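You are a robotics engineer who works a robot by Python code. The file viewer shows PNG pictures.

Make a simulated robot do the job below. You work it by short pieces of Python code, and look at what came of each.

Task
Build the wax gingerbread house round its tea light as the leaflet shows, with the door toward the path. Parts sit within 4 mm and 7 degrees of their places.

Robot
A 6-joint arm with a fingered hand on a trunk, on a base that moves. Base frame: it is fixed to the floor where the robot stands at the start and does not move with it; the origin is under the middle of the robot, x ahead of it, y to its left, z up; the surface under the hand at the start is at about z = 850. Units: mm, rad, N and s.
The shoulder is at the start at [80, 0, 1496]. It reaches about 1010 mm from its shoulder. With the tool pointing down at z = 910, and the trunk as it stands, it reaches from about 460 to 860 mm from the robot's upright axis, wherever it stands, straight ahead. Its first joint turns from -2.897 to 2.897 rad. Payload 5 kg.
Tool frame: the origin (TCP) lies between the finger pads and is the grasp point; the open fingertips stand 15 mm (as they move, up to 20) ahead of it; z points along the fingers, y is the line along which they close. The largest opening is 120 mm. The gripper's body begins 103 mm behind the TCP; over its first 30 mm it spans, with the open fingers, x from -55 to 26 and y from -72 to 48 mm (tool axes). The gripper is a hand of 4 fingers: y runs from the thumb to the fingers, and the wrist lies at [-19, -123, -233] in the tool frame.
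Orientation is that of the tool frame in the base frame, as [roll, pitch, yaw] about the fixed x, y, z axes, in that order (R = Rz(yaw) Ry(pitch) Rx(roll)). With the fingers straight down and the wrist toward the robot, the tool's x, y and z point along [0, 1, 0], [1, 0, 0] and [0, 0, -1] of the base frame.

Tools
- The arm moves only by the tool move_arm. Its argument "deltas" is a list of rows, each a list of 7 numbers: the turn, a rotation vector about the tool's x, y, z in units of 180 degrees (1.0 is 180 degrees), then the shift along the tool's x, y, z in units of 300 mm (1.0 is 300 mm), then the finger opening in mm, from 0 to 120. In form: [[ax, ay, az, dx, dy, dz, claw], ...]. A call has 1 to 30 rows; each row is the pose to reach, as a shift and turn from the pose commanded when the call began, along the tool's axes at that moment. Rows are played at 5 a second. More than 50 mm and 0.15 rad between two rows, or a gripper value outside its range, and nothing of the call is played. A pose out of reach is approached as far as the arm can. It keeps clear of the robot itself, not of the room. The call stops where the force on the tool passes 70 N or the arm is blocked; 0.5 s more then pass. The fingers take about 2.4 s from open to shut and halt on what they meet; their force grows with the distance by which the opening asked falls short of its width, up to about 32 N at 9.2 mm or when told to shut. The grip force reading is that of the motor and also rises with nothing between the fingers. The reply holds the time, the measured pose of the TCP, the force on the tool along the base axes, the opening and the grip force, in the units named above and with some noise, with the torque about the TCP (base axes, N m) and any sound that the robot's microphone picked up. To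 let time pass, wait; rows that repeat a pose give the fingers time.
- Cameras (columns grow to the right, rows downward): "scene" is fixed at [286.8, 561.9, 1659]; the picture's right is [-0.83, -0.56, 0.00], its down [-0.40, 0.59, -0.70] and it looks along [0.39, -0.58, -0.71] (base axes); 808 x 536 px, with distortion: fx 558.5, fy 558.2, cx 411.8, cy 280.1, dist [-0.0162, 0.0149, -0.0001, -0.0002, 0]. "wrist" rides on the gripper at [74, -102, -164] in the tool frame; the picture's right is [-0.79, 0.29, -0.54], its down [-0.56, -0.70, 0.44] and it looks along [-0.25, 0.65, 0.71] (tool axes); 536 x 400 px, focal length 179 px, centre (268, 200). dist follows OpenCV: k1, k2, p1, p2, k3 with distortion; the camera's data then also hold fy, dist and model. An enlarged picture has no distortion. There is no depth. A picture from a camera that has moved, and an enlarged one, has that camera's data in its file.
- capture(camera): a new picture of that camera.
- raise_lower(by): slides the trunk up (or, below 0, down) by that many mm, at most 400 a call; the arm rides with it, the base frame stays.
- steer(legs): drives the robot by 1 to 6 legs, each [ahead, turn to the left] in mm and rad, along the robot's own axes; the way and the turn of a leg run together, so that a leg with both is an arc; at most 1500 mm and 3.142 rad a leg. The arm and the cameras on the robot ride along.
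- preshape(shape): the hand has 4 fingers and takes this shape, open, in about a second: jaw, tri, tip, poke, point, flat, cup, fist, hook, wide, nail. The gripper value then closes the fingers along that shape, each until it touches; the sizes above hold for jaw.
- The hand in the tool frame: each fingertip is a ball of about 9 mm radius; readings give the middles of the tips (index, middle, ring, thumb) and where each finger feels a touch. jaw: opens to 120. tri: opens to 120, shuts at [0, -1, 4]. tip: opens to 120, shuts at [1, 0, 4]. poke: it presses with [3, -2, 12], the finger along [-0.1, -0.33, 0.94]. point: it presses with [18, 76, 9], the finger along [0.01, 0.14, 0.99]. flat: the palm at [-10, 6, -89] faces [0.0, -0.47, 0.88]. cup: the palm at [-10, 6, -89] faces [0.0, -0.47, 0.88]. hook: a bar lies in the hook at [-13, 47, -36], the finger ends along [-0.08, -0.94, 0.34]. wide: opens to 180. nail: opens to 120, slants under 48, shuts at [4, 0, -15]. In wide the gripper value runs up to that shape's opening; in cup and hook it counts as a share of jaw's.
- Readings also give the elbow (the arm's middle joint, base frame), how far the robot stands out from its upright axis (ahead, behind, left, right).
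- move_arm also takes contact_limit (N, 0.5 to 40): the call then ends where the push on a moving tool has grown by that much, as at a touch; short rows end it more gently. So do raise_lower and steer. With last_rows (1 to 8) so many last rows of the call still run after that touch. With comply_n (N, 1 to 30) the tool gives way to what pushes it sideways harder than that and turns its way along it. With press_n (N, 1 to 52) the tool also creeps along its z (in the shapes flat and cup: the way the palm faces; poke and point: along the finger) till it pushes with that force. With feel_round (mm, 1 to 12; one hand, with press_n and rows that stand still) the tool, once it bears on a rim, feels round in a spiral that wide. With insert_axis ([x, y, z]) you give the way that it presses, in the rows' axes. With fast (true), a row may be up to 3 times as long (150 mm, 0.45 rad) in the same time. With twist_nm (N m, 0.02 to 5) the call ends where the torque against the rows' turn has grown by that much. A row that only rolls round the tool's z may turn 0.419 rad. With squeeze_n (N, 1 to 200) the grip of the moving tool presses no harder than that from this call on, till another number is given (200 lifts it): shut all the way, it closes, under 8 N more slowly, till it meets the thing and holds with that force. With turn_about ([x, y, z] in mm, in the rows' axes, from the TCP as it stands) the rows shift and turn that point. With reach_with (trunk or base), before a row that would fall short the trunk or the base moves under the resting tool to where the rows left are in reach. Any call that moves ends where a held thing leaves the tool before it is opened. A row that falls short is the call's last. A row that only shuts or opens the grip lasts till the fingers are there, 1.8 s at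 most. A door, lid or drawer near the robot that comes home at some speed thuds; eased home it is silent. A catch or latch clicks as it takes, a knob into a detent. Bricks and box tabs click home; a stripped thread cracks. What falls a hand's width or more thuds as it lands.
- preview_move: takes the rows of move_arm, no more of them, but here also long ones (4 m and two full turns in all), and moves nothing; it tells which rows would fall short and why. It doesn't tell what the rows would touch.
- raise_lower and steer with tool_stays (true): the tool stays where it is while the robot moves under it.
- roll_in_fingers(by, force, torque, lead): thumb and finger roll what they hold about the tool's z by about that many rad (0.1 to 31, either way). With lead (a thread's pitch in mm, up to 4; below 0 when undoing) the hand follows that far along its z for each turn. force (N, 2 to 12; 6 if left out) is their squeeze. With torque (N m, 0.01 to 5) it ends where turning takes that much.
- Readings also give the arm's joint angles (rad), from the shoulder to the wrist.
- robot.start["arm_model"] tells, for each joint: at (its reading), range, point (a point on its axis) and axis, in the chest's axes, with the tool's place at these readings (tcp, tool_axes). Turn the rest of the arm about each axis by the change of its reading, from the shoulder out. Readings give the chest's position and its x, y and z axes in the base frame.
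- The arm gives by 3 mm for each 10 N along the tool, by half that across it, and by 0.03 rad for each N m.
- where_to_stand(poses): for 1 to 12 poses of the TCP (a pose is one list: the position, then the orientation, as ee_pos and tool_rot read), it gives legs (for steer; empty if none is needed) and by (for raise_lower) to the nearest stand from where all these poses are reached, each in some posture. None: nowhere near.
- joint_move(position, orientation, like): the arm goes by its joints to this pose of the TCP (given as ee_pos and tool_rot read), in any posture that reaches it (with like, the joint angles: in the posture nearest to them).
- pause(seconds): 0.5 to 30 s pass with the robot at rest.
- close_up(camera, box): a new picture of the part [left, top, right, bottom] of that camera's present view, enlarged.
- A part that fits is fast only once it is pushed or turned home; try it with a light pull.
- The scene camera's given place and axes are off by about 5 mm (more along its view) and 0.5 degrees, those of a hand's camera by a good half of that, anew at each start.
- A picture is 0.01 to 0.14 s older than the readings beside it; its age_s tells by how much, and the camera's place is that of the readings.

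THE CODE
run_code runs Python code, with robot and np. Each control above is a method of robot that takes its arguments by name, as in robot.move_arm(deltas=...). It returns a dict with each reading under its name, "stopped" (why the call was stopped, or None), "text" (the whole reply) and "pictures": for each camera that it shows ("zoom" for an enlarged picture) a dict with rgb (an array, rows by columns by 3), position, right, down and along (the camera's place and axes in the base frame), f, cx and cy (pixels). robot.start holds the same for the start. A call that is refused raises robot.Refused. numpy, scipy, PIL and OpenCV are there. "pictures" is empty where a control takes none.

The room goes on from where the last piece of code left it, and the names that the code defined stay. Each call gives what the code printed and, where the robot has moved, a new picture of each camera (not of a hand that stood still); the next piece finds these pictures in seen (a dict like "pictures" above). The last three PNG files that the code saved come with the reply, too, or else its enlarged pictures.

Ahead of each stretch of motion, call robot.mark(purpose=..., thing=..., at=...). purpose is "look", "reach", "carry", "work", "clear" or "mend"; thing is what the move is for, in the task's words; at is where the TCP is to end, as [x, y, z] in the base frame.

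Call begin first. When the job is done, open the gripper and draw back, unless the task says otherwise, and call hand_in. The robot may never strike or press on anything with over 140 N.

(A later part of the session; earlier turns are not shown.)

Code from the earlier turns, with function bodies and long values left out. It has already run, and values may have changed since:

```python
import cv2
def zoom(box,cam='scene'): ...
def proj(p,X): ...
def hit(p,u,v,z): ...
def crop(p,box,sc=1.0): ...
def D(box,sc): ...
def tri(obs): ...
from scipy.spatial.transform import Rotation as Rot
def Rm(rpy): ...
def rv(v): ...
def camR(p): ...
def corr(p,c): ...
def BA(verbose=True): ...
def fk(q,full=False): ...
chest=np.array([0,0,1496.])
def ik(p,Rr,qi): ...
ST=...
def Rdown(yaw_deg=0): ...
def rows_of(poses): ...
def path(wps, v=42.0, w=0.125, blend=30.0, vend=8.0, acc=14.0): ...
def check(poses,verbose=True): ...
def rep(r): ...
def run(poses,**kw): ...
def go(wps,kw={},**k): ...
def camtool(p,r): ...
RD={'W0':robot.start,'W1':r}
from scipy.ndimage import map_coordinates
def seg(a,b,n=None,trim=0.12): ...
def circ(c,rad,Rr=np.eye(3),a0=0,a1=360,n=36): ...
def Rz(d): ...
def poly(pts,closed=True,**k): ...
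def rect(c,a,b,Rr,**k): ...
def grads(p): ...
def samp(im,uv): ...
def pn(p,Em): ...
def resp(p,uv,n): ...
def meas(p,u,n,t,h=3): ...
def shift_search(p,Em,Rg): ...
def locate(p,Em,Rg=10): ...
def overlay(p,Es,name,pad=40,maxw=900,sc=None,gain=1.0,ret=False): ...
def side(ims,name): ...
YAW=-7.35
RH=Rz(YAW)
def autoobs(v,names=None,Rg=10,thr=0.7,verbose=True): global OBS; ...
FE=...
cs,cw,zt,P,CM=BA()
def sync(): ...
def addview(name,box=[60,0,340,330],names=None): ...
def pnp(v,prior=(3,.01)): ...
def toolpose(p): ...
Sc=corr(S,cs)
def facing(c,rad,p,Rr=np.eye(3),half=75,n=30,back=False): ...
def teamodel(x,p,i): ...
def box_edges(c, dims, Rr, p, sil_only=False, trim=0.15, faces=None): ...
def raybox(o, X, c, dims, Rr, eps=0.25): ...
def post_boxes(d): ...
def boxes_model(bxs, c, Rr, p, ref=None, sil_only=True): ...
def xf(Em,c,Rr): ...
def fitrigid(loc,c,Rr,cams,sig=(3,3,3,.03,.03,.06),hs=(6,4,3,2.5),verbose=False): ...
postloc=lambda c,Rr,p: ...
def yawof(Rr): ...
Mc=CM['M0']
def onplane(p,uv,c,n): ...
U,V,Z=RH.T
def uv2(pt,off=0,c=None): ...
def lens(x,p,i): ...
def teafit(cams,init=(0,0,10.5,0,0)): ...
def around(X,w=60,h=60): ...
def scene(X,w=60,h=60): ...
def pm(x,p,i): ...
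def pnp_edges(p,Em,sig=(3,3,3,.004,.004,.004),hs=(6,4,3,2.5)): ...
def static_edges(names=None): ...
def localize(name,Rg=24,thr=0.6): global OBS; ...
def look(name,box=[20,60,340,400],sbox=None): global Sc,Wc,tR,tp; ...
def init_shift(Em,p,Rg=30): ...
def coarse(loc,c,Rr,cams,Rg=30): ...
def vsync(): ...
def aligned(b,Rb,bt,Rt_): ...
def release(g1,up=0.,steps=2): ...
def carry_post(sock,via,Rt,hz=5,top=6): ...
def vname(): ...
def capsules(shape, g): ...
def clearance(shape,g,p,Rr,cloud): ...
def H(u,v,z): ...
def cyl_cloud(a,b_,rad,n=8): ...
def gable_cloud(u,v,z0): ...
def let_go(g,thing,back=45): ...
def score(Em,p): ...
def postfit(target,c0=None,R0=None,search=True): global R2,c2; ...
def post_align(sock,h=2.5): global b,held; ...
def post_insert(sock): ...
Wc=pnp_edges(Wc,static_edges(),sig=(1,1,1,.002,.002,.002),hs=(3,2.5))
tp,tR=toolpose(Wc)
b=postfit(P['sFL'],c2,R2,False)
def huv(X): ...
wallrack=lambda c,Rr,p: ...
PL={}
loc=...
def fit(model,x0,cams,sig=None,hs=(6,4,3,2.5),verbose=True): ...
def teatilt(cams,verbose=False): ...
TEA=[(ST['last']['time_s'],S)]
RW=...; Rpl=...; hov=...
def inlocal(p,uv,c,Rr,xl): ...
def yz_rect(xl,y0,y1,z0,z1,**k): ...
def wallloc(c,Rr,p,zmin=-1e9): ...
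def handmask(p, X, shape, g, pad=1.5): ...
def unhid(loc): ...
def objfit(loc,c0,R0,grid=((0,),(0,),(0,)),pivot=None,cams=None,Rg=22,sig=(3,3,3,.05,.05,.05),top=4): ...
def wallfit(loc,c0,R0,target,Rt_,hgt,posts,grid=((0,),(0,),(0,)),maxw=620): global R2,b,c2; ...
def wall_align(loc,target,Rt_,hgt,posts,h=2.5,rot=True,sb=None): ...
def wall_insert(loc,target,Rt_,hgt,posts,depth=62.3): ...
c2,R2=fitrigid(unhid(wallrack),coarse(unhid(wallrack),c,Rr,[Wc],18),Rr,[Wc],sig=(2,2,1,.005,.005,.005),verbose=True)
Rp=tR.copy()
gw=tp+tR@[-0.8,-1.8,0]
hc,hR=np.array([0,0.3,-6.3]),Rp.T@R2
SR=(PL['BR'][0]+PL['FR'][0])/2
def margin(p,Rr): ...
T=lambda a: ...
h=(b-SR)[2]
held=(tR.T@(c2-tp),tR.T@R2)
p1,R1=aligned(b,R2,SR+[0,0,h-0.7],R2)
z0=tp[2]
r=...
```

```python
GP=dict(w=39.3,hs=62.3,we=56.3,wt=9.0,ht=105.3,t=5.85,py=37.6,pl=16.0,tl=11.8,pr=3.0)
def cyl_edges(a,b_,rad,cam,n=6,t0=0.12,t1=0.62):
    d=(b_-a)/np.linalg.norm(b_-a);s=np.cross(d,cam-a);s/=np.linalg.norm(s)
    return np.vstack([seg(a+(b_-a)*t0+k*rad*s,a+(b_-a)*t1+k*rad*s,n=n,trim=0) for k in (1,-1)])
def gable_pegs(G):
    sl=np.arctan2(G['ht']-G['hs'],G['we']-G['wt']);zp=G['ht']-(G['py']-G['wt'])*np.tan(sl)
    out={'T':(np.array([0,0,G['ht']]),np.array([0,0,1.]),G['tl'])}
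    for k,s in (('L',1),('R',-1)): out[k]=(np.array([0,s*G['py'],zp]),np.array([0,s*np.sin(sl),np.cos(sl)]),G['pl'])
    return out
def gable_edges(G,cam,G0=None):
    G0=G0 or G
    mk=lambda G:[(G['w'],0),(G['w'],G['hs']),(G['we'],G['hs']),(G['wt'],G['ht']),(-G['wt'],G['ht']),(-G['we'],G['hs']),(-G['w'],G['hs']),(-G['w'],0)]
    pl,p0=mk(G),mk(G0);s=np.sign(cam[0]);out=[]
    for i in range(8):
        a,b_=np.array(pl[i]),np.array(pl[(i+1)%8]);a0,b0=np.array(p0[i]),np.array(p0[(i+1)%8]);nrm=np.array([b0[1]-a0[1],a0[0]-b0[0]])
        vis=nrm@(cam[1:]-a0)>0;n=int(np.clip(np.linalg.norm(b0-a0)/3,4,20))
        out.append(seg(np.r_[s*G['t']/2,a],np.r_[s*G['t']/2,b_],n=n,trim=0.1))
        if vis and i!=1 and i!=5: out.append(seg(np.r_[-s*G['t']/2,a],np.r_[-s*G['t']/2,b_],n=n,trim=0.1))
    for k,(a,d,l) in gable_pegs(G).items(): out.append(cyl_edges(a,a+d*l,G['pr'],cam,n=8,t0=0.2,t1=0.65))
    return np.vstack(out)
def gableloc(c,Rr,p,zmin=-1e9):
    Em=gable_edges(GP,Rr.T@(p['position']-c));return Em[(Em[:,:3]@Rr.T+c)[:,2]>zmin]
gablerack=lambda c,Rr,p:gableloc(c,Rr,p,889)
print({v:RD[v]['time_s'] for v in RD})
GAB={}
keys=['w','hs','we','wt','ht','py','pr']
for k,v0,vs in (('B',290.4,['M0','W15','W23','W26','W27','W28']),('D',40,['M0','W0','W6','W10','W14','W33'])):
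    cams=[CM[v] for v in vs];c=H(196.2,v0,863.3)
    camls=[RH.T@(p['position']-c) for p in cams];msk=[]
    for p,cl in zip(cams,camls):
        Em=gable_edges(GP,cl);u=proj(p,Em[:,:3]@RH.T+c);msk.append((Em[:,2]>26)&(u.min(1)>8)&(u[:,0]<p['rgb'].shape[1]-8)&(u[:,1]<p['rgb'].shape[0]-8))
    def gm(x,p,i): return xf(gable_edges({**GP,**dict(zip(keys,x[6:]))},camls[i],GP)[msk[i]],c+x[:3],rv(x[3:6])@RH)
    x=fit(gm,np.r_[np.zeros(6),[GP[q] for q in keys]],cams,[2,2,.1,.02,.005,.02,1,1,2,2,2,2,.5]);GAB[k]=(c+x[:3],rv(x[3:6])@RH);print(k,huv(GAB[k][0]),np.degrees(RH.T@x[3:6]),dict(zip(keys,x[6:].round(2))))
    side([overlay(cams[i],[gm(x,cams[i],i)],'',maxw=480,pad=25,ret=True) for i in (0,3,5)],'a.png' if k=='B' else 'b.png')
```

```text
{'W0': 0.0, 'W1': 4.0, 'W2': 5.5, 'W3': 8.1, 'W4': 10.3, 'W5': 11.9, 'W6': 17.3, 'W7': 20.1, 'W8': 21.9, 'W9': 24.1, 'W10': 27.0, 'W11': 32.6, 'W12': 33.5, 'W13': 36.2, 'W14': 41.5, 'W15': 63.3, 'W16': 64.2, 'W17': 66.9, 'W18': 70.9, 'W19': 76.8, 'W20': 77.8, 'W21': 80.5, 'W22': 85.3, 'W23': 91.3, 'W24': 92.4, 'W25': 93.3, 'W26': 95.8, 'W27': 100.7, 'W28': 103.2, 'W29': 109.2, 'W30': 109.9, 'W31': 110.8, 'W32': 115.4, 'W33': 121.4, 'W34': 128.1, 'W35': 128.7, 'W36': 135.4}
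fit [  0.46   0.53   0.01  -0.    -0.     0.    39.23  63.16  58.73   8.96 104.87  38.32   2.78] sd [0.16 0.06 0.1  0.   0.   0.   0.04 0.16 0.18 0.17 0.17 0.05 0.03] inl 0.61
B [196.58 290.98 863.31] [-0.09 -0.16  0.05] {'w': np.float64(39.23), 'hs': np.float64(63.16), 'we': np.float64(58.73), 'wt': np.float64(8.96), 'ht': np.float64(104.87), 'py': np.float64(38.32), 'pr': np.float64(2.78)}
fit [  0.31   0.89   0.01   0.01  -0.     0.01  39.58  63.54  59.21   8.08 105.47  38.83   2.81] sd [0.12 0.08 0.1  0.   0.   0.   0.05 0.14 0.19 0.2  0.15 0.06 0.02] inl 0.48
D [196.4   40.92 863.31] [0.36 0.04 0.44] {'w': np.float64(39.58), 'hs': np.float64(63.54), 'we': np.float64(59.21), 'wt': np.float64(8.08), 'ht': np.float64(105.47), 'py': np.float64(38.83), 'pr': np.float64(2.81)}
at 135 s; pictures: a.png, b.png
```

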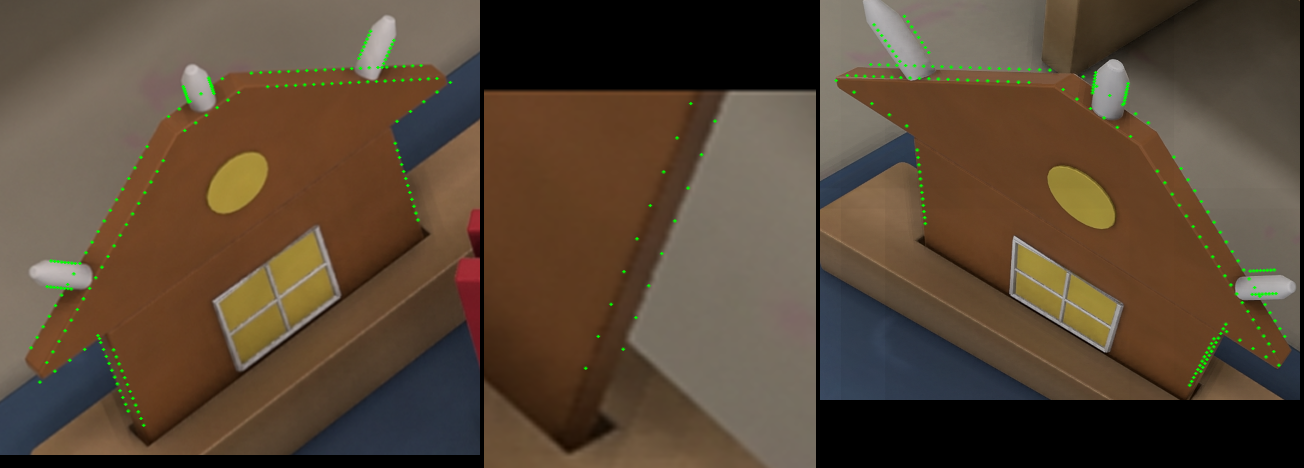

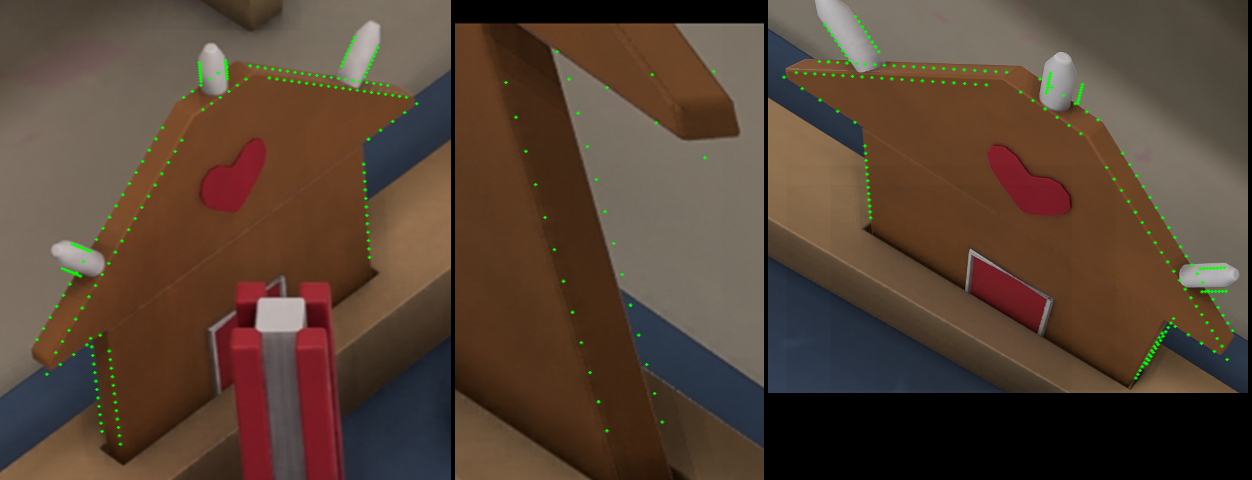

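```python
GP.update(w=39.3,hs=63.0,we=58.9,wt=8.9,ht=104.95,py=38.4,pr=2.85)
r=let_go(24,'side wall');p0=tp.copy();R0=tR.copy()
c,Rr=GAB['B'];Rp=Rdown(YAW);gw=c+[0,0,98]+0.8*U
robot.mark(purpose='reach',thing='back gable',at=gw.tolist())
r=go([(p0+[0,0,55],R0,26),(gw+[-25,-15,70],Rp,26),(gw+[0,0,45],Rp,26),(gw,Rp,26)],blend=22);print(r['fingertips'])
look(vname(),[20,30,340,400],[370,235,530,385])
c2,R2=fitrigid(unhid(gablerack),coarse(unhid(gablerack),c,Rr,[Wc],18),Rr,[Wc],sig=(2,2,2,.005,.005,.005),verbose=True);print(tR.T@(c2-tp),c2-c)
for s in PL:
    PL[s]=fitrigid(loc,P['s'+s]+[0,0,62.3],RH,[Sc],sig=(1,1,.1,.02,.02,.03));print(s,RH.T@(PL[s][0]-P['s'+s]),np.degrees(Rot.from_matrix(RH.T@PL[s][1]).as_rotvec()))
x=teatilt([Sc],True);print('tea',RH.T@(x[:3]-P['sWell']),np.degrees(x[3:]))
side([overlay(Wc,[xf(gablerack(c2,R2,Wc),c2,R2)],'b.png',maxw=500,pad=30,ret=True),overlay(Sc,[xf(loc(*PL[s],Sc),*PL[s]) for s in PL]+[circ(x[:3],18.1,rv(x[3]*U+x[4]*V))],'a.png',maxw=600,ret=True)],'a.png')
```

```text
t 137.1 pos [588.6, -53.7, 939.7] err [ 0.1  1.  -2.1] [ 0.03 -0.06  0.06] F [-0.1, -0.1, -0.4] T [-0.01, -0.05, 0.02] open 24.8 gf 0.0 
   | mean force: [-0.1, -0.17, 0.51]
   | joints allow a turn about the tool's z of: [3.142, -0.349]
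t 141.5 pos [828.6, 255.6, 961.3] err [ 0.7  2.8 -0. ] [ 0.05 -0.1   0.03] F [0.3, -1.3, 0.3] T [0.0, 0.01, 0.02] open 26.4 gf 0.0 
   | joints allow a turn about the tool's z of: [0.175, -0.873]
[[11.1, 21.5, 4.9], [-12.8, 22.4, 4.7], [-32.8, -8.3, -64.2], [1.1, -23.7, 3.3]]
feat [] tool [827.55 254.39 964.01] - ee [-1.05 -1.21  2.71]
fit [-0.81  0.9   1.55  0.    0.   -0.  ] sd [0.5  0.25 0.6  0.   0.   0.  ] inl 0.72
[-3.8  -2.11 99.08] [-1.77 -1.82  1.61]
BL [-0.36  0.03 62.3 ] [-0.29 -0.07 -0.49]
BR [-0.71 -0.6  62.3 ] [-0.45  0.53  0.14]
FL [-0.36  0.16 62.3 ] [0.1  0.03 0.86]
FR [-0.06  0.03 62.3 ] [ 0.09 -0.06  0.73]
fit [596.42 -10.76 895.27  -0.01   0.1 ] sd [0.1  0.19 0.15 0.01 0.01] inl 0.63
tea [ 1.55 -0.04 10.11] [-0.48  5.92]
at 141 s; pictures: scene, wrist, a.png
```

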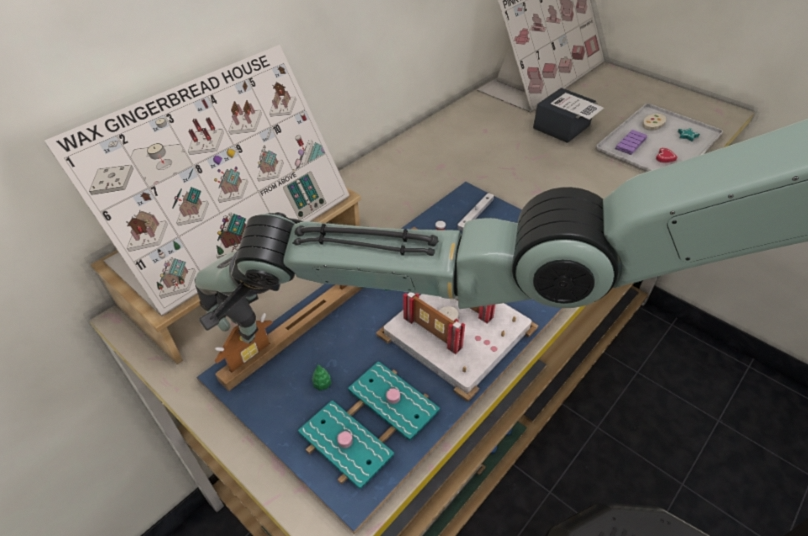

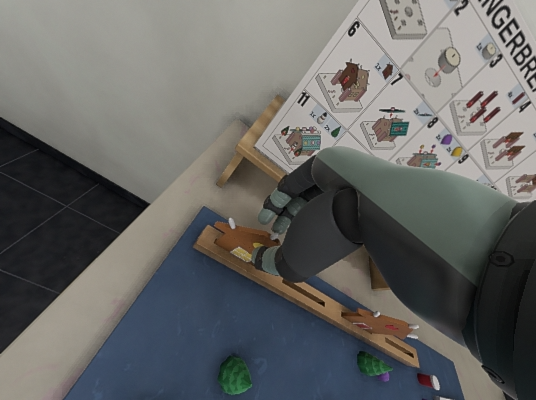

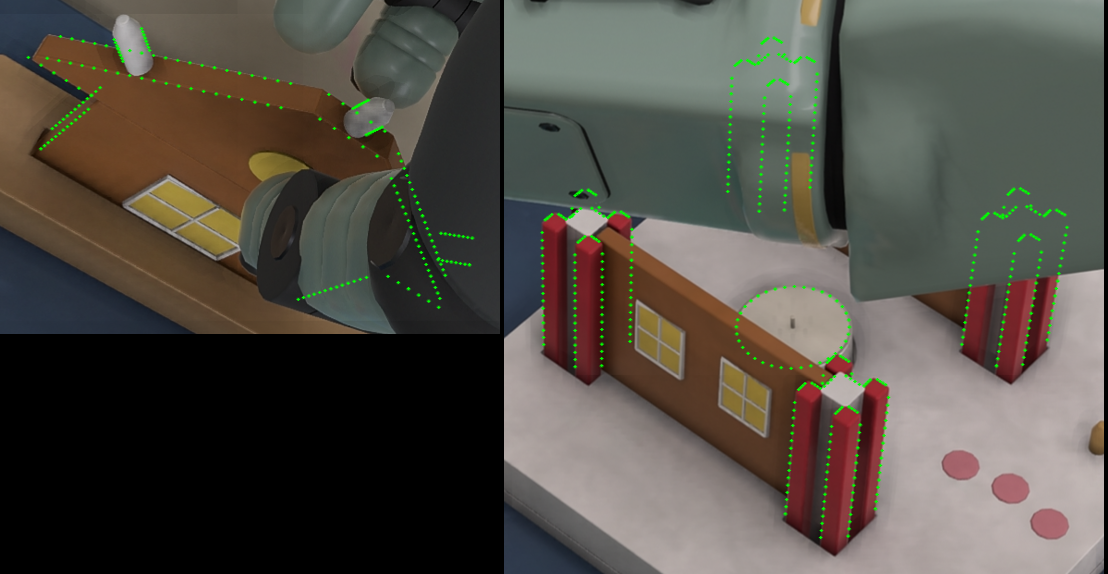

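```python
def teashot(n=4):
    ims=[];bx=[410.,290.,410+808/6,290+536/6]
    for i in range(n):
        z=zoom(bx);ims.append(z['rgb'].astype(np.float32))
    z=dict(z);z['rgb']=np.mean(ims,0);return corr(z,cs)
def wickpos(p):
    u=proj(p,P['sWell']+[1.3,0,12])[0];x0,y0=int(u[0]),int(u[1]);g=p['rgb'][y0-14:y0+14,x0-10:x0+10].astype(float).mean(2)
    w=np.maximum(np.median(g)*0.9-g,0);yy,xx=np.mgrid[:28,:20];uv=np.array([(w*xx).sum(),(w*yy).sum()])/w.sum()+[x0-10,y0-14]
    return uv
def teastate(p):
    uv=wickpos(p);X=hit(p,*uv,zt+12.0);d=RH.T@(X-P['sWell'])
    dd=[locate(p,FE[k](P[k]),3)[0] for k in ('dot1','dot2')]
    x=teatilt([p]);return 'wick u %.2f v %.2f | fit top %s tilt %s | dots %s'%(d[0],d[1],(RH.T@(x[:3]-P['sWell']))[:2],np.degrees(x[3:]),[None if a is None else a.round(2) for a in dd])
TEA.append((141.5,teashot()))
for t,p_ in TEA: print(t,teastate(p_))
x=fit(lambda x,p,i:circ(x[:3],18.1,rv(x[3]*U+x[4]*V),n=90),np.r_[558.3,-173.5,879,0,0],[Mc],[1,1,.15,.1,.1],hs=(5,3,2));print('on mat',np.degrees(x[3:]))
side([crop(p_,np.r_[proj(p_,P['sWell']+[0,0,10])[0]-80,proj(p_,P['sWell']+[0,0,10])[0]+80],3)['rgb'].clip(0,255).astype(np.uint8) for t,p_ in TEA],'a.png')
```

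```text
103.2 wick u 1.14 v 0.49 | fit top [ 1.44 -0.09] tilt [0.86 4.26] | dots [None, None]
141.5 wick u 1.54 v 0.31 | fit top [1.48 0.09] tilt [-1.3   5.48] | dots [array([0.08, 0.11]), array([0.03, 0.1 ])]
fit [ 558.25 -173.45  879.01   -0.05   -0.04] sd [0.12 0.17 0.15 0.01 0.01] inl 0.81
on mat [-3.14 -2.16]
at 141 s; pictures: a.png
```

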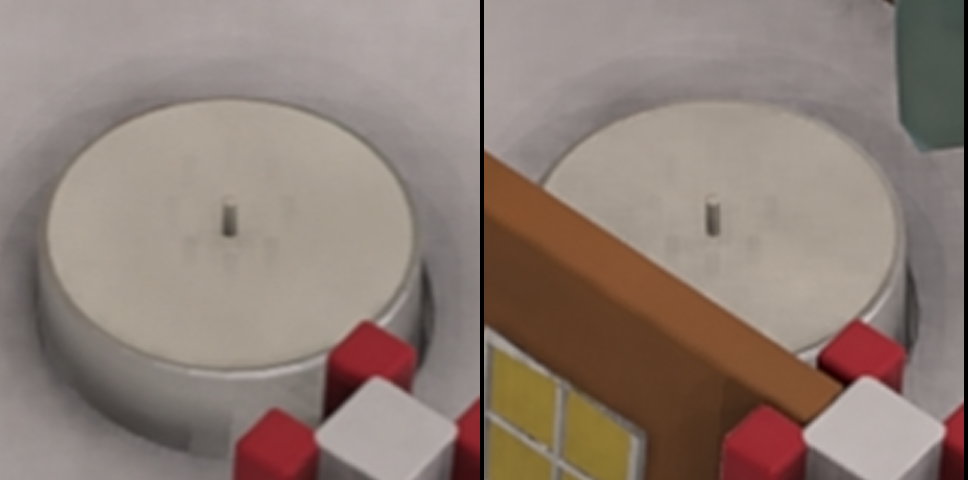

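```python
def teacrop(p,sc=3):
    u=proj(p,P['sWell']+[0,0,10])[0];s=sc*3351/p['f'];M=np.array([[s,0,240-u[0]*s],[0,s,240-u[1]*s]])
    return cv2.warpAffine(p['rgb'].astype(np.float32),M,(480,480),flags=cv2.INTER_CUBIC)
def teameas(p):
    im=teacrop(p);g=im.mean(2)
    pr=g[204:230,205:255].mean(0);w=np.maximum(np.median(pr)-pr-0.25*(np.median(pr)-pr.min()),0);wx=205+(w*np.arange(50)).sum()/w.sum()
    yb=im[...,0]-im[...,2];out=[wx]
    for ang in (-120,-90,-60,-30,-5):
        d=np.array([np.cos(np.radians(ang)),np.sin(np.radians(ang))]);t=np.array([-d[1],d[0]]);rr=np.arange(110,200,.25)
        pf=np.mean([map_coordinates(cv2.GaussianBlur(yb,(0,0),2),[235+rr*d[1]+k*t[1],229+rr*d[0]+k*t[0]],order=1) for k in range(-8,9,2)],0)
        gp=-np.gradient(pf);w=np.maximum(gp-0.5*gp.max(),0);out.append((w*rr).sum()/w.sum())
    return np.array(out)
for t,p_ in TEA: print(t,teameas(p_))
c0_=P['sWell']+[0.65,0,0]
def teapred(th):
    Rr=rv(np.radians(th)*V);piv=P['sWell']+19.65*U;c=piv+Rr@(-19*U);n=Rr[:,2]
    # slide along the axis until the bottom rests on the step edge
    s=((P['sWell']-2.5*U-[0,0,5.6]-c)@n);top=c+n*(s+15.7);u0=proj(TEA[1][1],P['sWell']+[0,0,10])[0];k=3*3351/TEA[1][1]['f']
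    return (proj(TEA[1][1],top+2*n)[0]-u0)*k+240,RH.T@(top-P['sWell'])
for th in (0,2,4,6,8,10): print(th,teapred(th))
```

```text
103.2 [228.94 147.03 137.57 145.61 168.57 185.58]
141.5 [226.9  145.92 136.84 145.23 167.63 186.15]
0 (array([236.01, 222.94]), array([ 0.65, -0.  , 10.1 ]))
2 (array([232.76, 221.6 ]), array([ 0.99, -0.  ,  9.99]))
4 (array([229.75, 220.44]), array([1.29, 0.  , 9.87]))
6 (array([226.98, 219.46]), array([ 1.57, -0.  ,  9.76]))
8 (array([224.43, 218.61]), array([ 1.82, -0.  ,  9.65]))
10 (array([222.11, 217.89]), array([2.04, 0.  , 9.54]))
at 141 s; pictures: none, as the robot has not moved
```

```python
vsync();Rp=tR.copy();gw=tp+tR@[-3.3,-1.3,0]
r=run([(gw,Rp,14),(gw,Rp,0),(gw,Rp,0)],squeeze_n=10);print(r['fingertips'])
hc,hR=np.array([-0.4,-0.5,98.5]),Rp.T@R2
for s in ('BR','FR'): PL[s]=(P['s'+s]+[0,0,62.3]+RH@{'BR':[-0.16,0.2,0],'FR':[-0.1,0.4,0]}[s],RH)
SB=(PL['BR'][0]+PL['BL'][0])/2
if r['opening']<10 and r['grasp_force']>2:
    Rpl=rv(np.radians(-2)*V)@Rdown(YAW)
    hov=SB+[0,0,6]-Rpl@hc+[0,0,0];hov[:2]=(SB-Rdown(YAW)@hc)[:2]
    robot.mark(purpose='carry',thing='back gable',at=(hov-[0,0,68]).tolist())
    r=go([(gw+[0,0,48],Rp,0),(gw+[-40,-30,100],Rp,0),(hov+[0,0,16],Rpl,0),(hov,Rpl,0)],blend=16);print(r['fingertips'])
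    look(vname(),sbox=around(SB+[0,0,45],140,160))
    wallfit(gableloc,tp+tR@hc,tR@hR,SB,RH,0,('BR','BL'),((-2,0,2),(-6,-3,0,3,6),(-3,0,3)))
    TEA.append((r['time_s'],teashot()));print(teameas(TEA[-1][1]))
```

```text
t 143.5 pos [825.4, 251.8, 961.3] err [-0.5  0.5 -2.7] [-0.09 -0.03 -0.21] F [0.3, 0.0, 0.0] T [0.01, -0.01, -0.01] open 2.4 gf 10.5 
   | mean force: [-0.11, 0.07, -0.02]
   | touch: [[12.3, 1.2, 4.9], [-10.6, 1.3, 4.5], -, [0.0, -4.9, 3.7]]
   | joints allow a turn about the tool's z of: [0.175, -0.873]
[[12.5, 7.8, 4.7], [-10.7, 7.5, 5.5], [-33.4, -7.6, -72.5], [0.1, -13.4, 2.8]]
t 146.6 pos [642.5, -15.8, 1050.1] err [-2.5  0.7 -1.8] [0.09 0.24 0.09] F [0.3, -0.6, -0.4] T [0.0, -0.01, 0.01] open 3.0 gf 10.2 
   | touch: [[11.2, 0.8, 4.8], [-11.0, 1.3, 3.8], -, [0.5, -4.5, 3.1]]
   | joints allow a turn about the tool's z of: [1.222, -1.571]
[[12.5, 7.8, 4.7], [-10.9, 7.9, 4.1], [-32.4, -4.7, -76.6], [-0.1, -11.4, 3.4]]
feat [('dot1', 0.3), ('dot2', 0.2), ('dot3', 0.1), ('h1b', 0.4), ('rh1', 0.6)] tool [ 644.94  -14.65 1049.98] - ee [ 2.44  1.15 -0.12]
fit [-0.  0. -0.  0.  0.  0.] sd [0.08 0.1  0.15 0.   0.   0.  ] inl 0.82
in tool [-0.94 -4.82 97.68] bottom-target (u,v,z) [-1.63  1.55  4.75] rot err deg (u,v,z) [-0.33  0.32  0.05]
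[226.51 145.86 137.73 147.11 173.09 190.07]
at 147 s; pictures: scene, wrist, a.png
```

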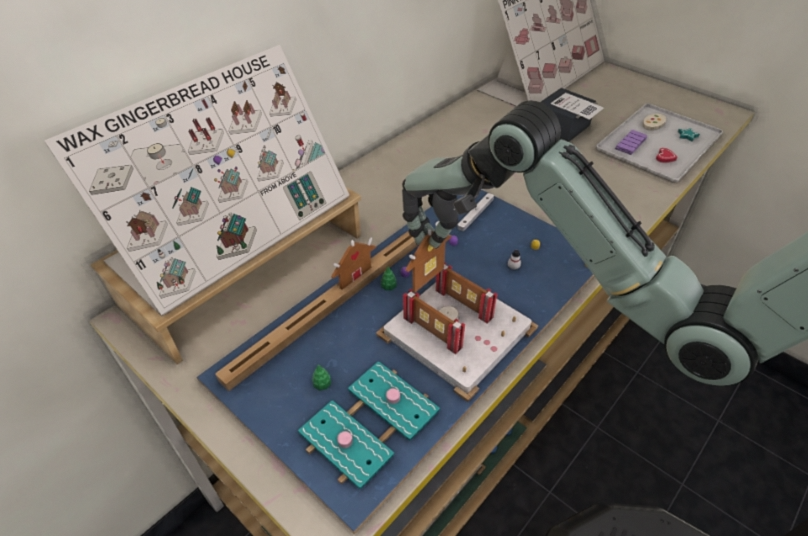

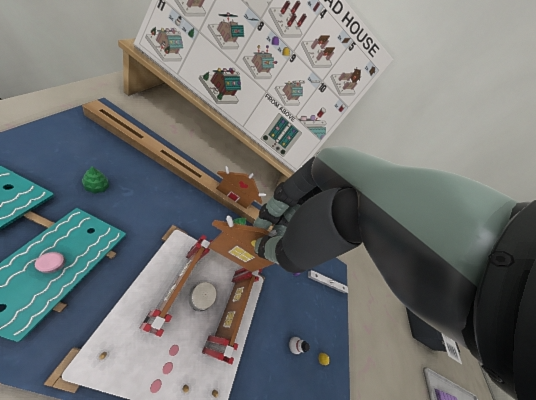

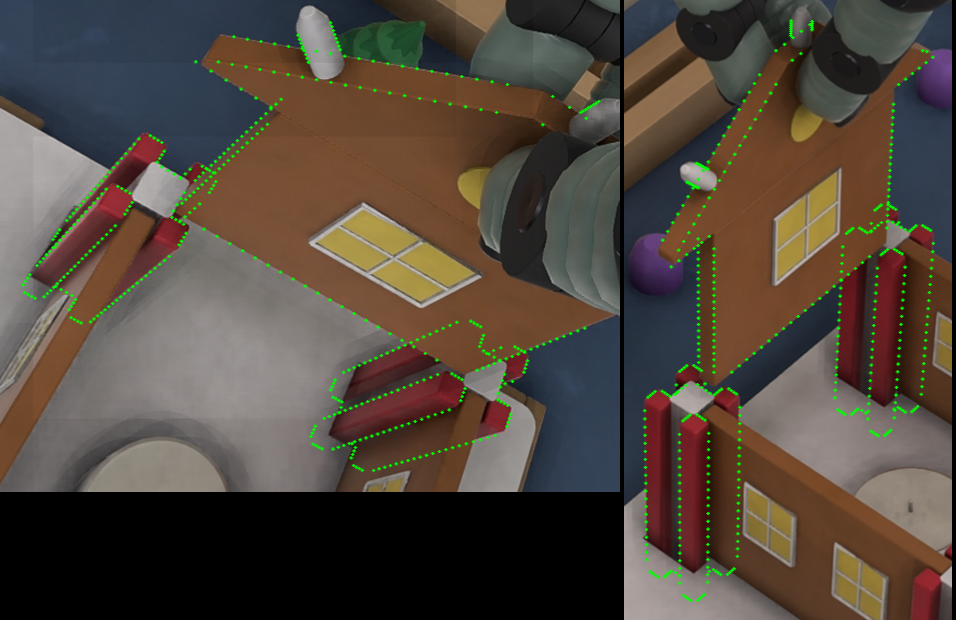

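```python
def wall_insert(loc,target,Rt_,hgt,posts,depth=62.3):
    h=(b-target)[2];held=(tR.T@(c2-tp),tR.T@R2)
    vsync();p1,R1=aligned(b,R2,target+[0,0,max(h-0.7,1.0)],R2);z0=tp[2];D_=depth+max(h-0.7,1.0)
    ds=[0,1.2,3.5]+list(np.linspace(8,D_-4.5,12))+[D_-1.5,D_+0.5,D_+2,D_+3.5]
    r=run([(p1+[0,0,-d],R1,0) for d in ds],contact_limit=3)
    look(vname(),sbox=around(target+[0,0,0],140,160));print('went down',z0-tp[2],'from',h)
    wallfit(loc,tp+tR@held[0],tR@held[1],target,Rt_,hgt,posts,maxw=520)
wall_align(gableloc,SB,RH,0,('BR','BL'),h=2.5,rot=False,sb=around(SB+[0,0,45],140,160))
e=RH.T@(b-SB)
if np.abs(e[:2]).max()<1.3 and np.degrees(Rot.from_matrix(R2@RH.T).magnitude())<1.3: wall_insert(gableloc,SB,RH,0,('BR','BL'))
```

```text
t 147.2 pos [645.4, -17.7, 1046.9] err [-1.  -1.3 -0.8] [-0.09 -0.01 -0.05] F [0.0, 0.6, -0.3] T [0.03, 0.02, 0.0] open 3.0 gf 10.2 
   | touch: [[12.1, 1.0, 5.3], [-11.2, 0.5, 4.7], -, [-0.2, -5.0, 3.1]]
   | joints allow a turn about the tool's z of: [1.396, -1.745]
feat [('dot1', 0.3), ('dot2', 0.2), ('dot3', 0.0), ('h1b', 0.4), ('rh1', 0.6)] tool [ 646.47  -16.59 1048.14] - ee [1.07 1.11 1.24]
fit [-0.  0.  0. -0.  0.  0.] sd [0.07 0.09 0.14 0.   0.   0.  ] inl 0.85
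in tool [-1.02 -4.73 97.9 ] bottom-target (u,v,z) [ 0.34 -0.24  2.68] rot err deg (u,v,z) [-0.38  0.34  0.06]
t 151.5 pos [645.3, -17.9, 982.0] err [0. 0. 0.] [0. 0. 0.] F [-0.1, -0.2, 0.6] T [0.01, -0.02, 0.03] open 2.9 gf 9.7 STOP stopped in row 19: the force on the tool changed by as much as was asked; the commanded pose now lies on the row's line, as far along as the tool got
   | touch: [[11.0, 1.1, 3.8], [-10.0, 1.8, 4.3], -, [0.3, -4.3, 3.4]]
   | joints allow a turn about the tool's z of: [1.571, -2.094]
   | stopped in row 19: the force on the tool changed by as much as was asked; the commanded pose now lies on the row's line, as far along as the tool got
feat [('dot1', 0.3), ('dot2', 0.3), ('h1b', 0.5), ('rh1', 0.8)] tool [647.43 -16.17 983.54] - ee [2.13 1.73 1.54]
went down 64.59442772375257 from 2.680947427396518
fit [-0.   -0.01  0.   -0.    0.    0.  ] sd [0.1  0.16 0.22 0.   0.   0.  ] inl 0.60
in tool [ 1.06 -5.62 97.42] bottom-target (u,v,z) [  0.19   2.29 -61.46] rot err deg (u,v,z) [0.74 0.92 1.43]
at 151 s; pictures: scene, wrist, a.png
```

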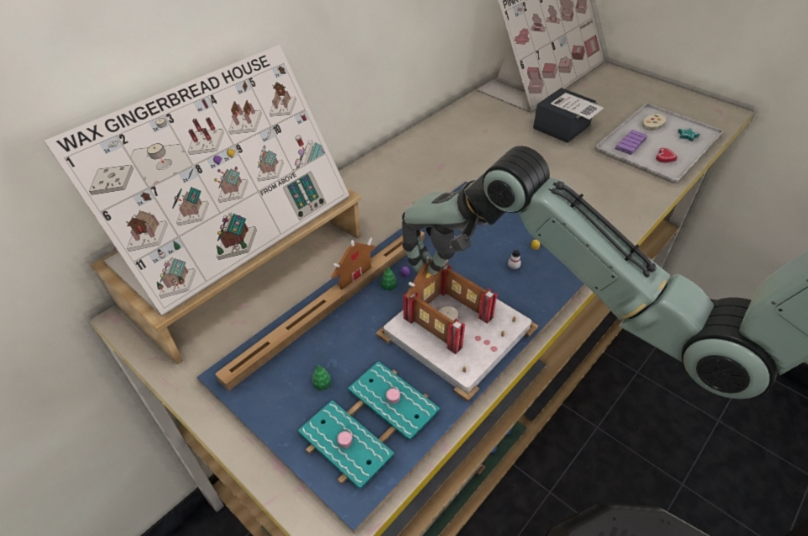

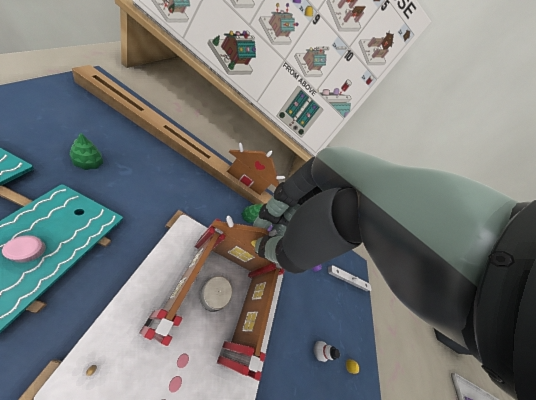

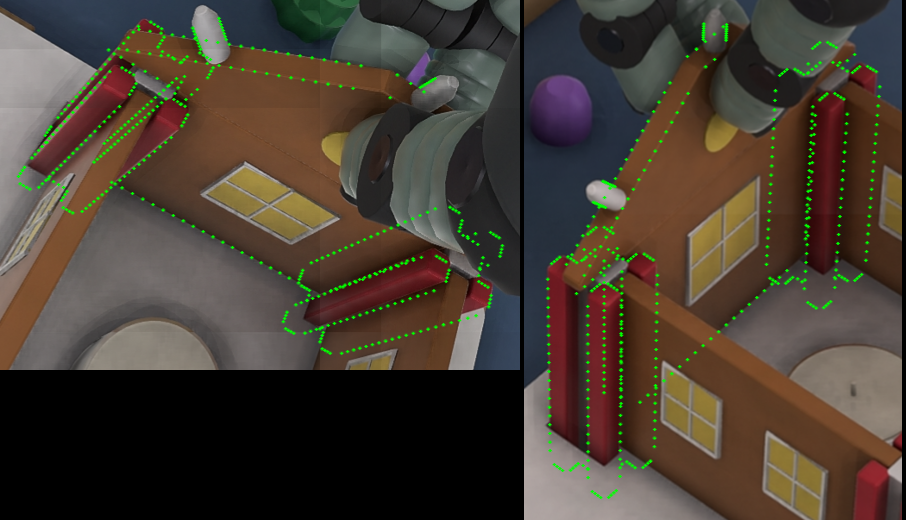

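```python
def box_cloud(c,dims,Rr,st=3.):
    g=[np.linspace(-d/2,d/2,max(2,int(d/st)+1)) for d in dims];X=np.stack(np.meshgrid(*g,indexing='ij'),-1).reshape(-1,3)
    m=(np.abs(np.abs(X)-np.array(dims)/2)<1e-6).any(1);return X[m]@Rr.T+c
CL={}
CL['posts']=np.vstack([box_cloud(P['s'+s]+[0,0,31],[19.7,19.7,62.3],RH,4) for s in PL])
CL['walls']=np.vstack([box_cloud(H(0,v,zt+31),[88,6,62],RH,4) for v in (45,-45)])
CL['gB']=gable_cloud(50.2,0,zt-1.5);CL['gD']=gable_cloud(-50.2,0,zt-1.5)
CL['base']=box_cloud(H(-22,0,zt-1),[190,187,2],RH,5)
CL['pegs']=np.vstack([cyl_cloud(H(u,v,zt),H(u,v,zt+12),3,3) for u,v in ((-92,70),(-92,-70),(-96,-32))])
def roofpose(s):  # underside centre and frame of the roof half on side s (+1 left)
    return H(0,s*38.4,zt+104.95-29.5*np.tan(np.radians(40))),rv(np.radians(-40*s)*U)@RH
for s,k in ((1,'roofL'),(-1,'roofR')):
    c_,R_=roofpose(s);CL[k]=np.vstack([box_cloud(c_+R_[:,2]*2.5,[136,72,5],R_,4),cyl_cloud(c_+R_[:,2]*5,c_+R_[:,2]*19,11,4)])
TEAC=cyl_cloud(P['sWell']+[0,0,3],P['sWell']+[0,0,10],18.5,2);TEAC=np.vstack([TEAC,cyl_cloud(P['sWell']+[0,0,9],P['sWell']+[0,0,10],10,2)])
def clear2(shape,g,p,Rr,cloud,skip=()):
    Xl=(cloud-p)@Rr;best=(1e9,None)
    for i,(a,b_,rad) in enumerate(capsules(shape,g)):
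        if i in skip: continue
        d=b_-a;t=np.clip((Xl-a)@d/(d@d),0,1);ds=np.sqrt(((Xl-a-t[:,None]*d)**2).sum(1).min())-rad
        if ds<best[0]: best=(round(float(ds),1),i)
    return best
def Rhand(yaw,back,left): return rv(np.radians(-left)*U)@rv(np.radians(-back)*V)@Rdown(YAW+yaw)
ball=H(-14.5,0,zt+10+9)
def search(shape,cloud,yaws,backs,lefts,gs,tips):
    res=[]
    for yaw in yaws:
     for back in backs:
      for left in lefts:
       Rr=Rhand(yaw,back,left)
       for g in gs:
        for ti in tips:
            caps=capsules(shape,g);p_=ball-Rr@caps[ti][0]
            ct=clear2(shape,g,p_,Rr,TEAC,(ti,))[0]
            if ct<1.5: continue
            res.append((*clear2(shape,g,p_,Rr,cloud),ct,yaw,back,left,g,ti))
    res.sort(key=lambda t:-t[0]);return res
cl=np.vstack([CL[k] for k in ('posts','walls','gB','base','pegs')])[::2]
for x in search('tri',cl,(-15,0,15),(10,20,30,40),(0,10,20),(10,24),(8,))[:6]: print(x)
for rk,lefts in (('roofL',(-50,-40,-30,-20,-10)),('roofR',(10,20,30,40,50))):
  cl2=np.vstack([CL[k] for k in ('posts','walls','gB','gD',rk)])[::2]
  for shape,tips in (('tri',(0,4,8)),('tip',(0,4))):
    print(rk,shape,search(shape,cl2,(-90,-60,-30,0,30,60,90),(-20,-10,0,10,20),lefts,(4,60,120),tips)[:3])
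```

```text
(10.3, 13, 18.6, 0, 30, 0, 24, 8)
(9.8, 3, 14.5, 0, 40, 10, 10, 8)
(8.9, 10, 10.1, 0, 30, 10, 10, 8)
(8.7, 10, 5.6, 0, 20, 10, 10, 8)
(8.6, 10, 18.3, 0, 30, 10, 24, 8)
(8.5, 1, 14.5, 0, 20, 0, 24, 8)
roofL tri [(10.9, 10, 24.1, -90, 0, -30, 120, 8), (10.9, 10, 23.8, -60, -10, -20, 120, 8), (10.9, 10, 23.2, -60, 0, -20, 120, 8)]
roofL tip [(10.9, 6, 24.1, -90, 0, -30, 120, 4), (10.9, 6, 23.8, -60, -10, -20, 120, 4), (10.9, 6, 23.2, -60, 0, -20, 120, 4)]
roofR tri [(11.2, 10, 21.9, 90, -20, 20, 120, 8), (10.9, 10, 24.0, 90, 0, 30, 120, 8), (10.4, 10, 23.3, 90, -10, 30, 120, 8)]
roofR tip [(11.2, 6, 21.9, 90, -20, 20, 120, 4), (10.9, 6, 24.0, 90, 0, 30, 120, 4), (10.4, 6, 23.3, 90, -10, 30, 120, 4)]
at 151 s; pictures: none, as the robot has not moved
```

```python
def pathclear(ps,shape,cloud,sub=3,start=0):
    out=[];prev=(ST['p'],ST['R'],ST['g'])
    for p_,R_,g in ps:
        m=min(clear2(shape,prev[2]+(g-prev[2])*t,prev[0]+(p_-prev[0])*t,prev[1]@rv(Rot.from_matrix(prev[1].T@R_).as_rotvec()*t),cloud)[0] for t in np.arange(1,sub+1)/sub)
        out.append(m);prev=(p_,R_,g)
    return out
Rm1=Rhand(0,28,0);tgt=ball+[0,0,7.5]-Rm1@[0,-21.5,3.2]
vsync();ST['g']=24;p0=tp.copy();R0=tR.copy()
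wps=[(p0+[0,0,48],R0,24),(p0-52*U+[0,0,45],Rhand(0,18,0),24),(tgt-4*U+[0,0,45],Rm1,24),(tgt,Rm1,24)]
ps=path(wps,blend=16);check(ps);pc=pathclear(ps,'tri',cl);print(pc)
assert min(pc)>3
r=let_go(24,'back gable')
robot.mark(purpose='mend',thing='tea light',at=(tgt-[0,0,7]).tolist())
r=run(ps);print(r['fingertips'])
look(vname(),sbox=[410,270,500,345])
th=tp+tR@r['fingertips'][3];print('thumb',RH.T@(th-P['sWell']))
side([overlay(p,[circ(th,9,camR(p)),circ(P['sWell'],19.65)],'',maxw=500,pad=90,ret=True) for p in (Wc,Sc)],'a.png')
```

```text
rows 9 ikerr 0.00 maxdq 0.27 margin 0.47 [ 0.01 -0.2   0.    1.83 -0.22 -0.51  0.25]
[5.8, 6.1, 17.4, 18.5, 20.0, 17.3, 15.6, 14.1, 13.3]
t 153.0 pos [645.4, -17.8, 981.6] err [-2.  -1.6 -1.9] [-0.06 -0.03 -0.03] F [0.0, -0.6, 0.0] T [-0.02, -0.02, -0.03] open 24.3 gf 0.1 
   | mean force: [-0.11, -0.16, 0.44]
   | joints allow a turn about the tool's z of: [1.571, -2.094]
t 155.2 pos [596.3, -9.5, 922.0] err [-1.5  1.4 -2.6] [ 0.06  0.06 -0.03] F [-0.7, -0.2, -1.2] T [0.03, -0.03, -0.01] open 24.7 gf 0.0 
   | joints allow a turn about the tool's z of: [0.0, 0.0]
[[11.5, 21.4, 5.1], [-10.6, 20.8, 4.8], [-33.5, -7.7, -65.6], [-0.3, -21.6, 2.6]]
feat [('dot1', 0.0), ('dot2', 0.0), ('dot3', 0.1), ('h1b', 0.0), ('rh1', 0.0)] tool [597.39 -10.07 923.42] - ee [ 1.09 -0.57  1.42]
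thumb [-15.41   0.49  25.8 ]
at 155 s; pictures: scene, wrist, a.png
```

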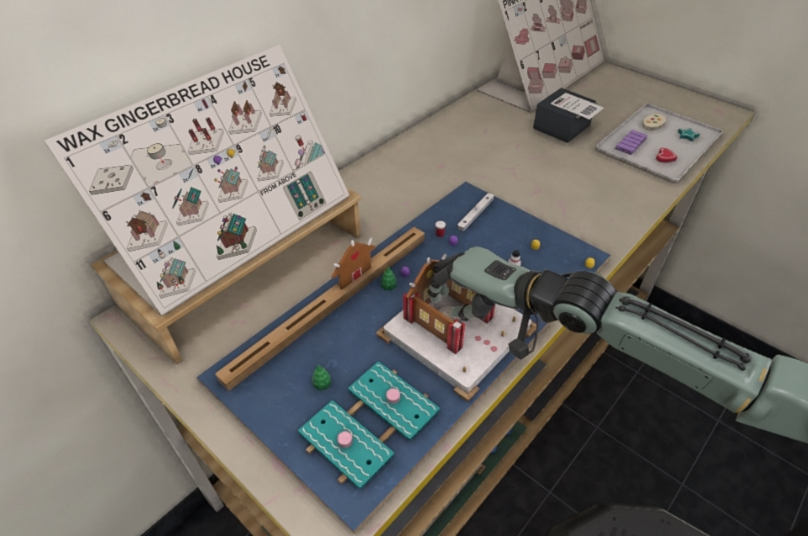

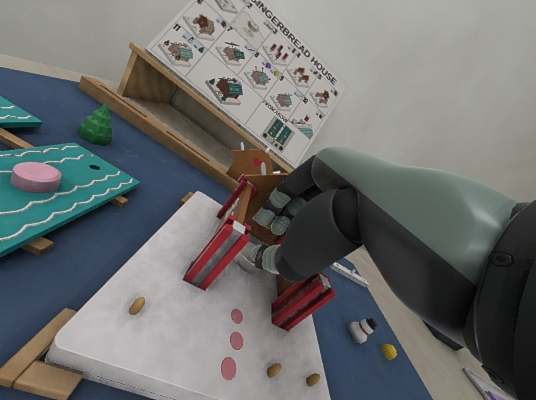

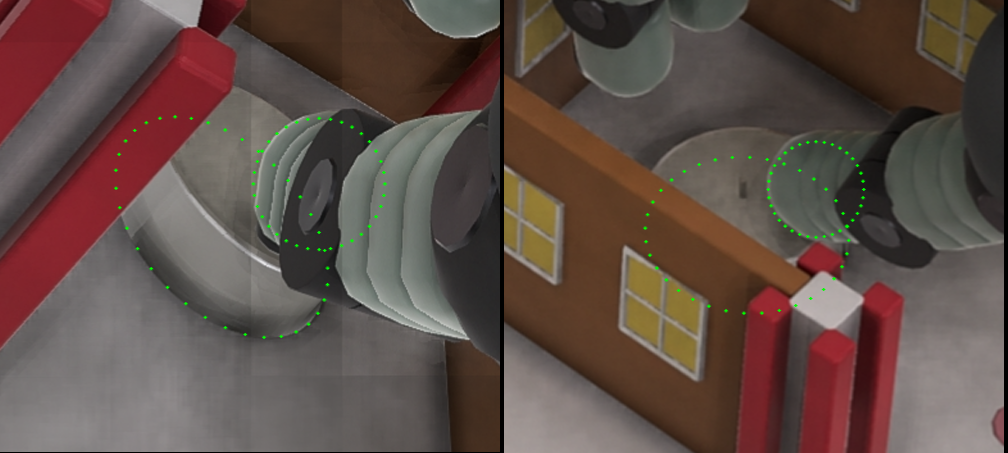

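```python
def tea_press(g,dz):
    vsync();p0=tp.copy();R0=tR.copy()
    ds=[dz-4,dz-2,dz-0.5,dz+1,dz+2.3,dz+3.5];rows=[(p0+0.5*U+[0,0,-d],R0,g) for d in ds];pe=rows[-1][0]
    rows+=[(pe+d,R0,g) for d in (0.7*U+[0,0,-0.5],1.4*U+[0,0,-0.5],1.4*U+[0,0,1.5],1.4*U+[0,0,8],1.4*U+[0,0,22])]
    r=run(rows,contact_limit=2.5,last_rows=5);ST['g']=g;return r
r=tea_press(24,6.8);T_LEVEL=r['time_s']-1.2
TEA.append((r['time_s'],teashot()));print(teameas(TEA[-1][1]))
look(vname())
side([teacrop(p_).clip(0,255).astype(np.uint8) for t,p_ in TEA[-2:]],'a.png')
```

```text
t 158.2 pos [597.4, -11.5, 940.7] err [-1.9 -1.2  5.6] [ 0.    0.12 -0.  ] F [0.7, -0.1, 0.1] T [0.02, 0.01, -0.01] open 25.2 gf 0.1 
   | joints allow a turn about the tool's z of: [0.0, 0.0]
   | a touch in row 5; it went on from row 7
[224.1  145.14 136.04 128.95 129.87 187.04]
feat [('dot1', 0.1), ('dot2', 0.0), ('dot3', 0.1), ('h1b', 0.0), ('rh1', 0.0)] tool [599.1  -11.17 941.35] - ee [1.7  0.33 0.65]
at 158 s; pictures: scene, wrist, a.png
```

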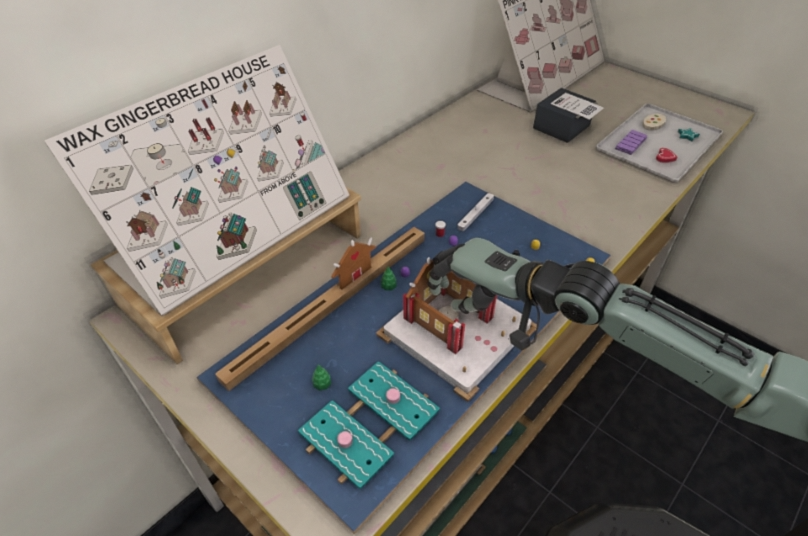

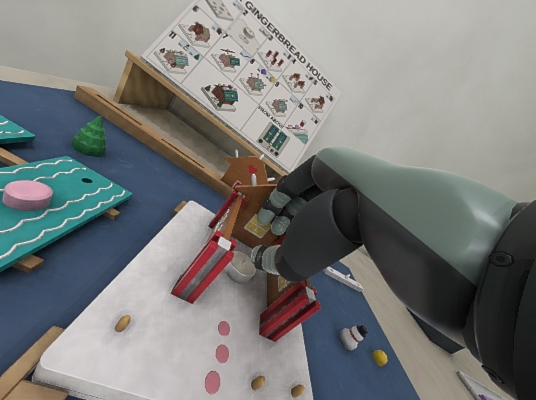

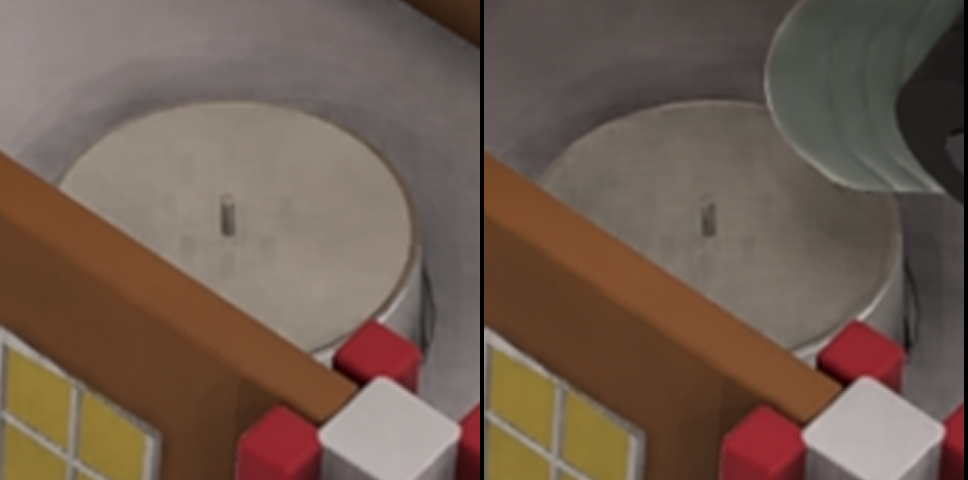

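```python
vsync();R0=tR.copy();tho=R0@np.array(ST['last']['fingertips'][3]);print(RH.T@(tp+tho-P['sWell']))
pt=lambda u,z:(H(u,0,zt+z)-tho,R0,24)
r=run([pt(-14.2,36),pt(-14.2,31),pt(-14.2,26),pt(-14.2,22.8),pt(-14.8,21.3),pt(-15.4,20),pt(-15.8,18.8),pt(-15.8,17.6),pt(-15.8,16.6)],contact_limit=4.5);print(r['fingertips'])
look(vname(),sbox=[410,270,500,345])
th=tp+tR@r['fingertips'][3];print('thumb',RH.T@(th-P['sWell']))
TEA.append((r['time_s'],teashot()));print(teameas(TEA[-1][1]))
side([overlay(Wc,[circ(th,9,camR(Wc)),circ(P['sWell'],19.65),circ(P['sWell']+0.65*U+[0,0,10.1],18.1)],'',maxw=480,pad=60,ret=True),teacrop(TEA[-1][1]).clip(0,255).astype(np.uint8)],'a.png')
```

```text
[-15.07   0.22  42.5 ]
t 160.5 pos [597.2, -12.0, 918.7] err [0. 0. 0.] [0. 0. 0.] F [1.0, 0.7, 0.9] T [0.01, -0.04, 0.02] open 23.3 gf 0.1 STOP stopped in row 9: the force on the tool changed by as much as was asked; the commanded pose now lies on the row's line, as far along as the tool got
   | touch: [-, -, -, [4.8, -24.7, 15.4]]
   | joints allow a turn about the tool's z of: [0.0, 0.0]
   | stopped in row 9: the force on the tool changed by as much as was asked; the commanded pose now lies on the row's line, as far along as the tool got
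[[11.5, 21.4, 5.1], [-10.6, 20.8, 4.8], [-33.5, -7.7, -65.6], [-0.4, -21.2, 3.2]]
feat [('dot1', 0.0), ('dot2', 0.1), ('dot3', 0.1), ('h1b', 0.0)] tool [598.41 -11.32 919.55] - ee [1.21 0.68 0.85]
thumb [-13.61  -0.72  21.59]
[240.72 146.19 137.67 146.67 157.53 164.83]
at 160 s; pictures: scene, wrist, a.png
```

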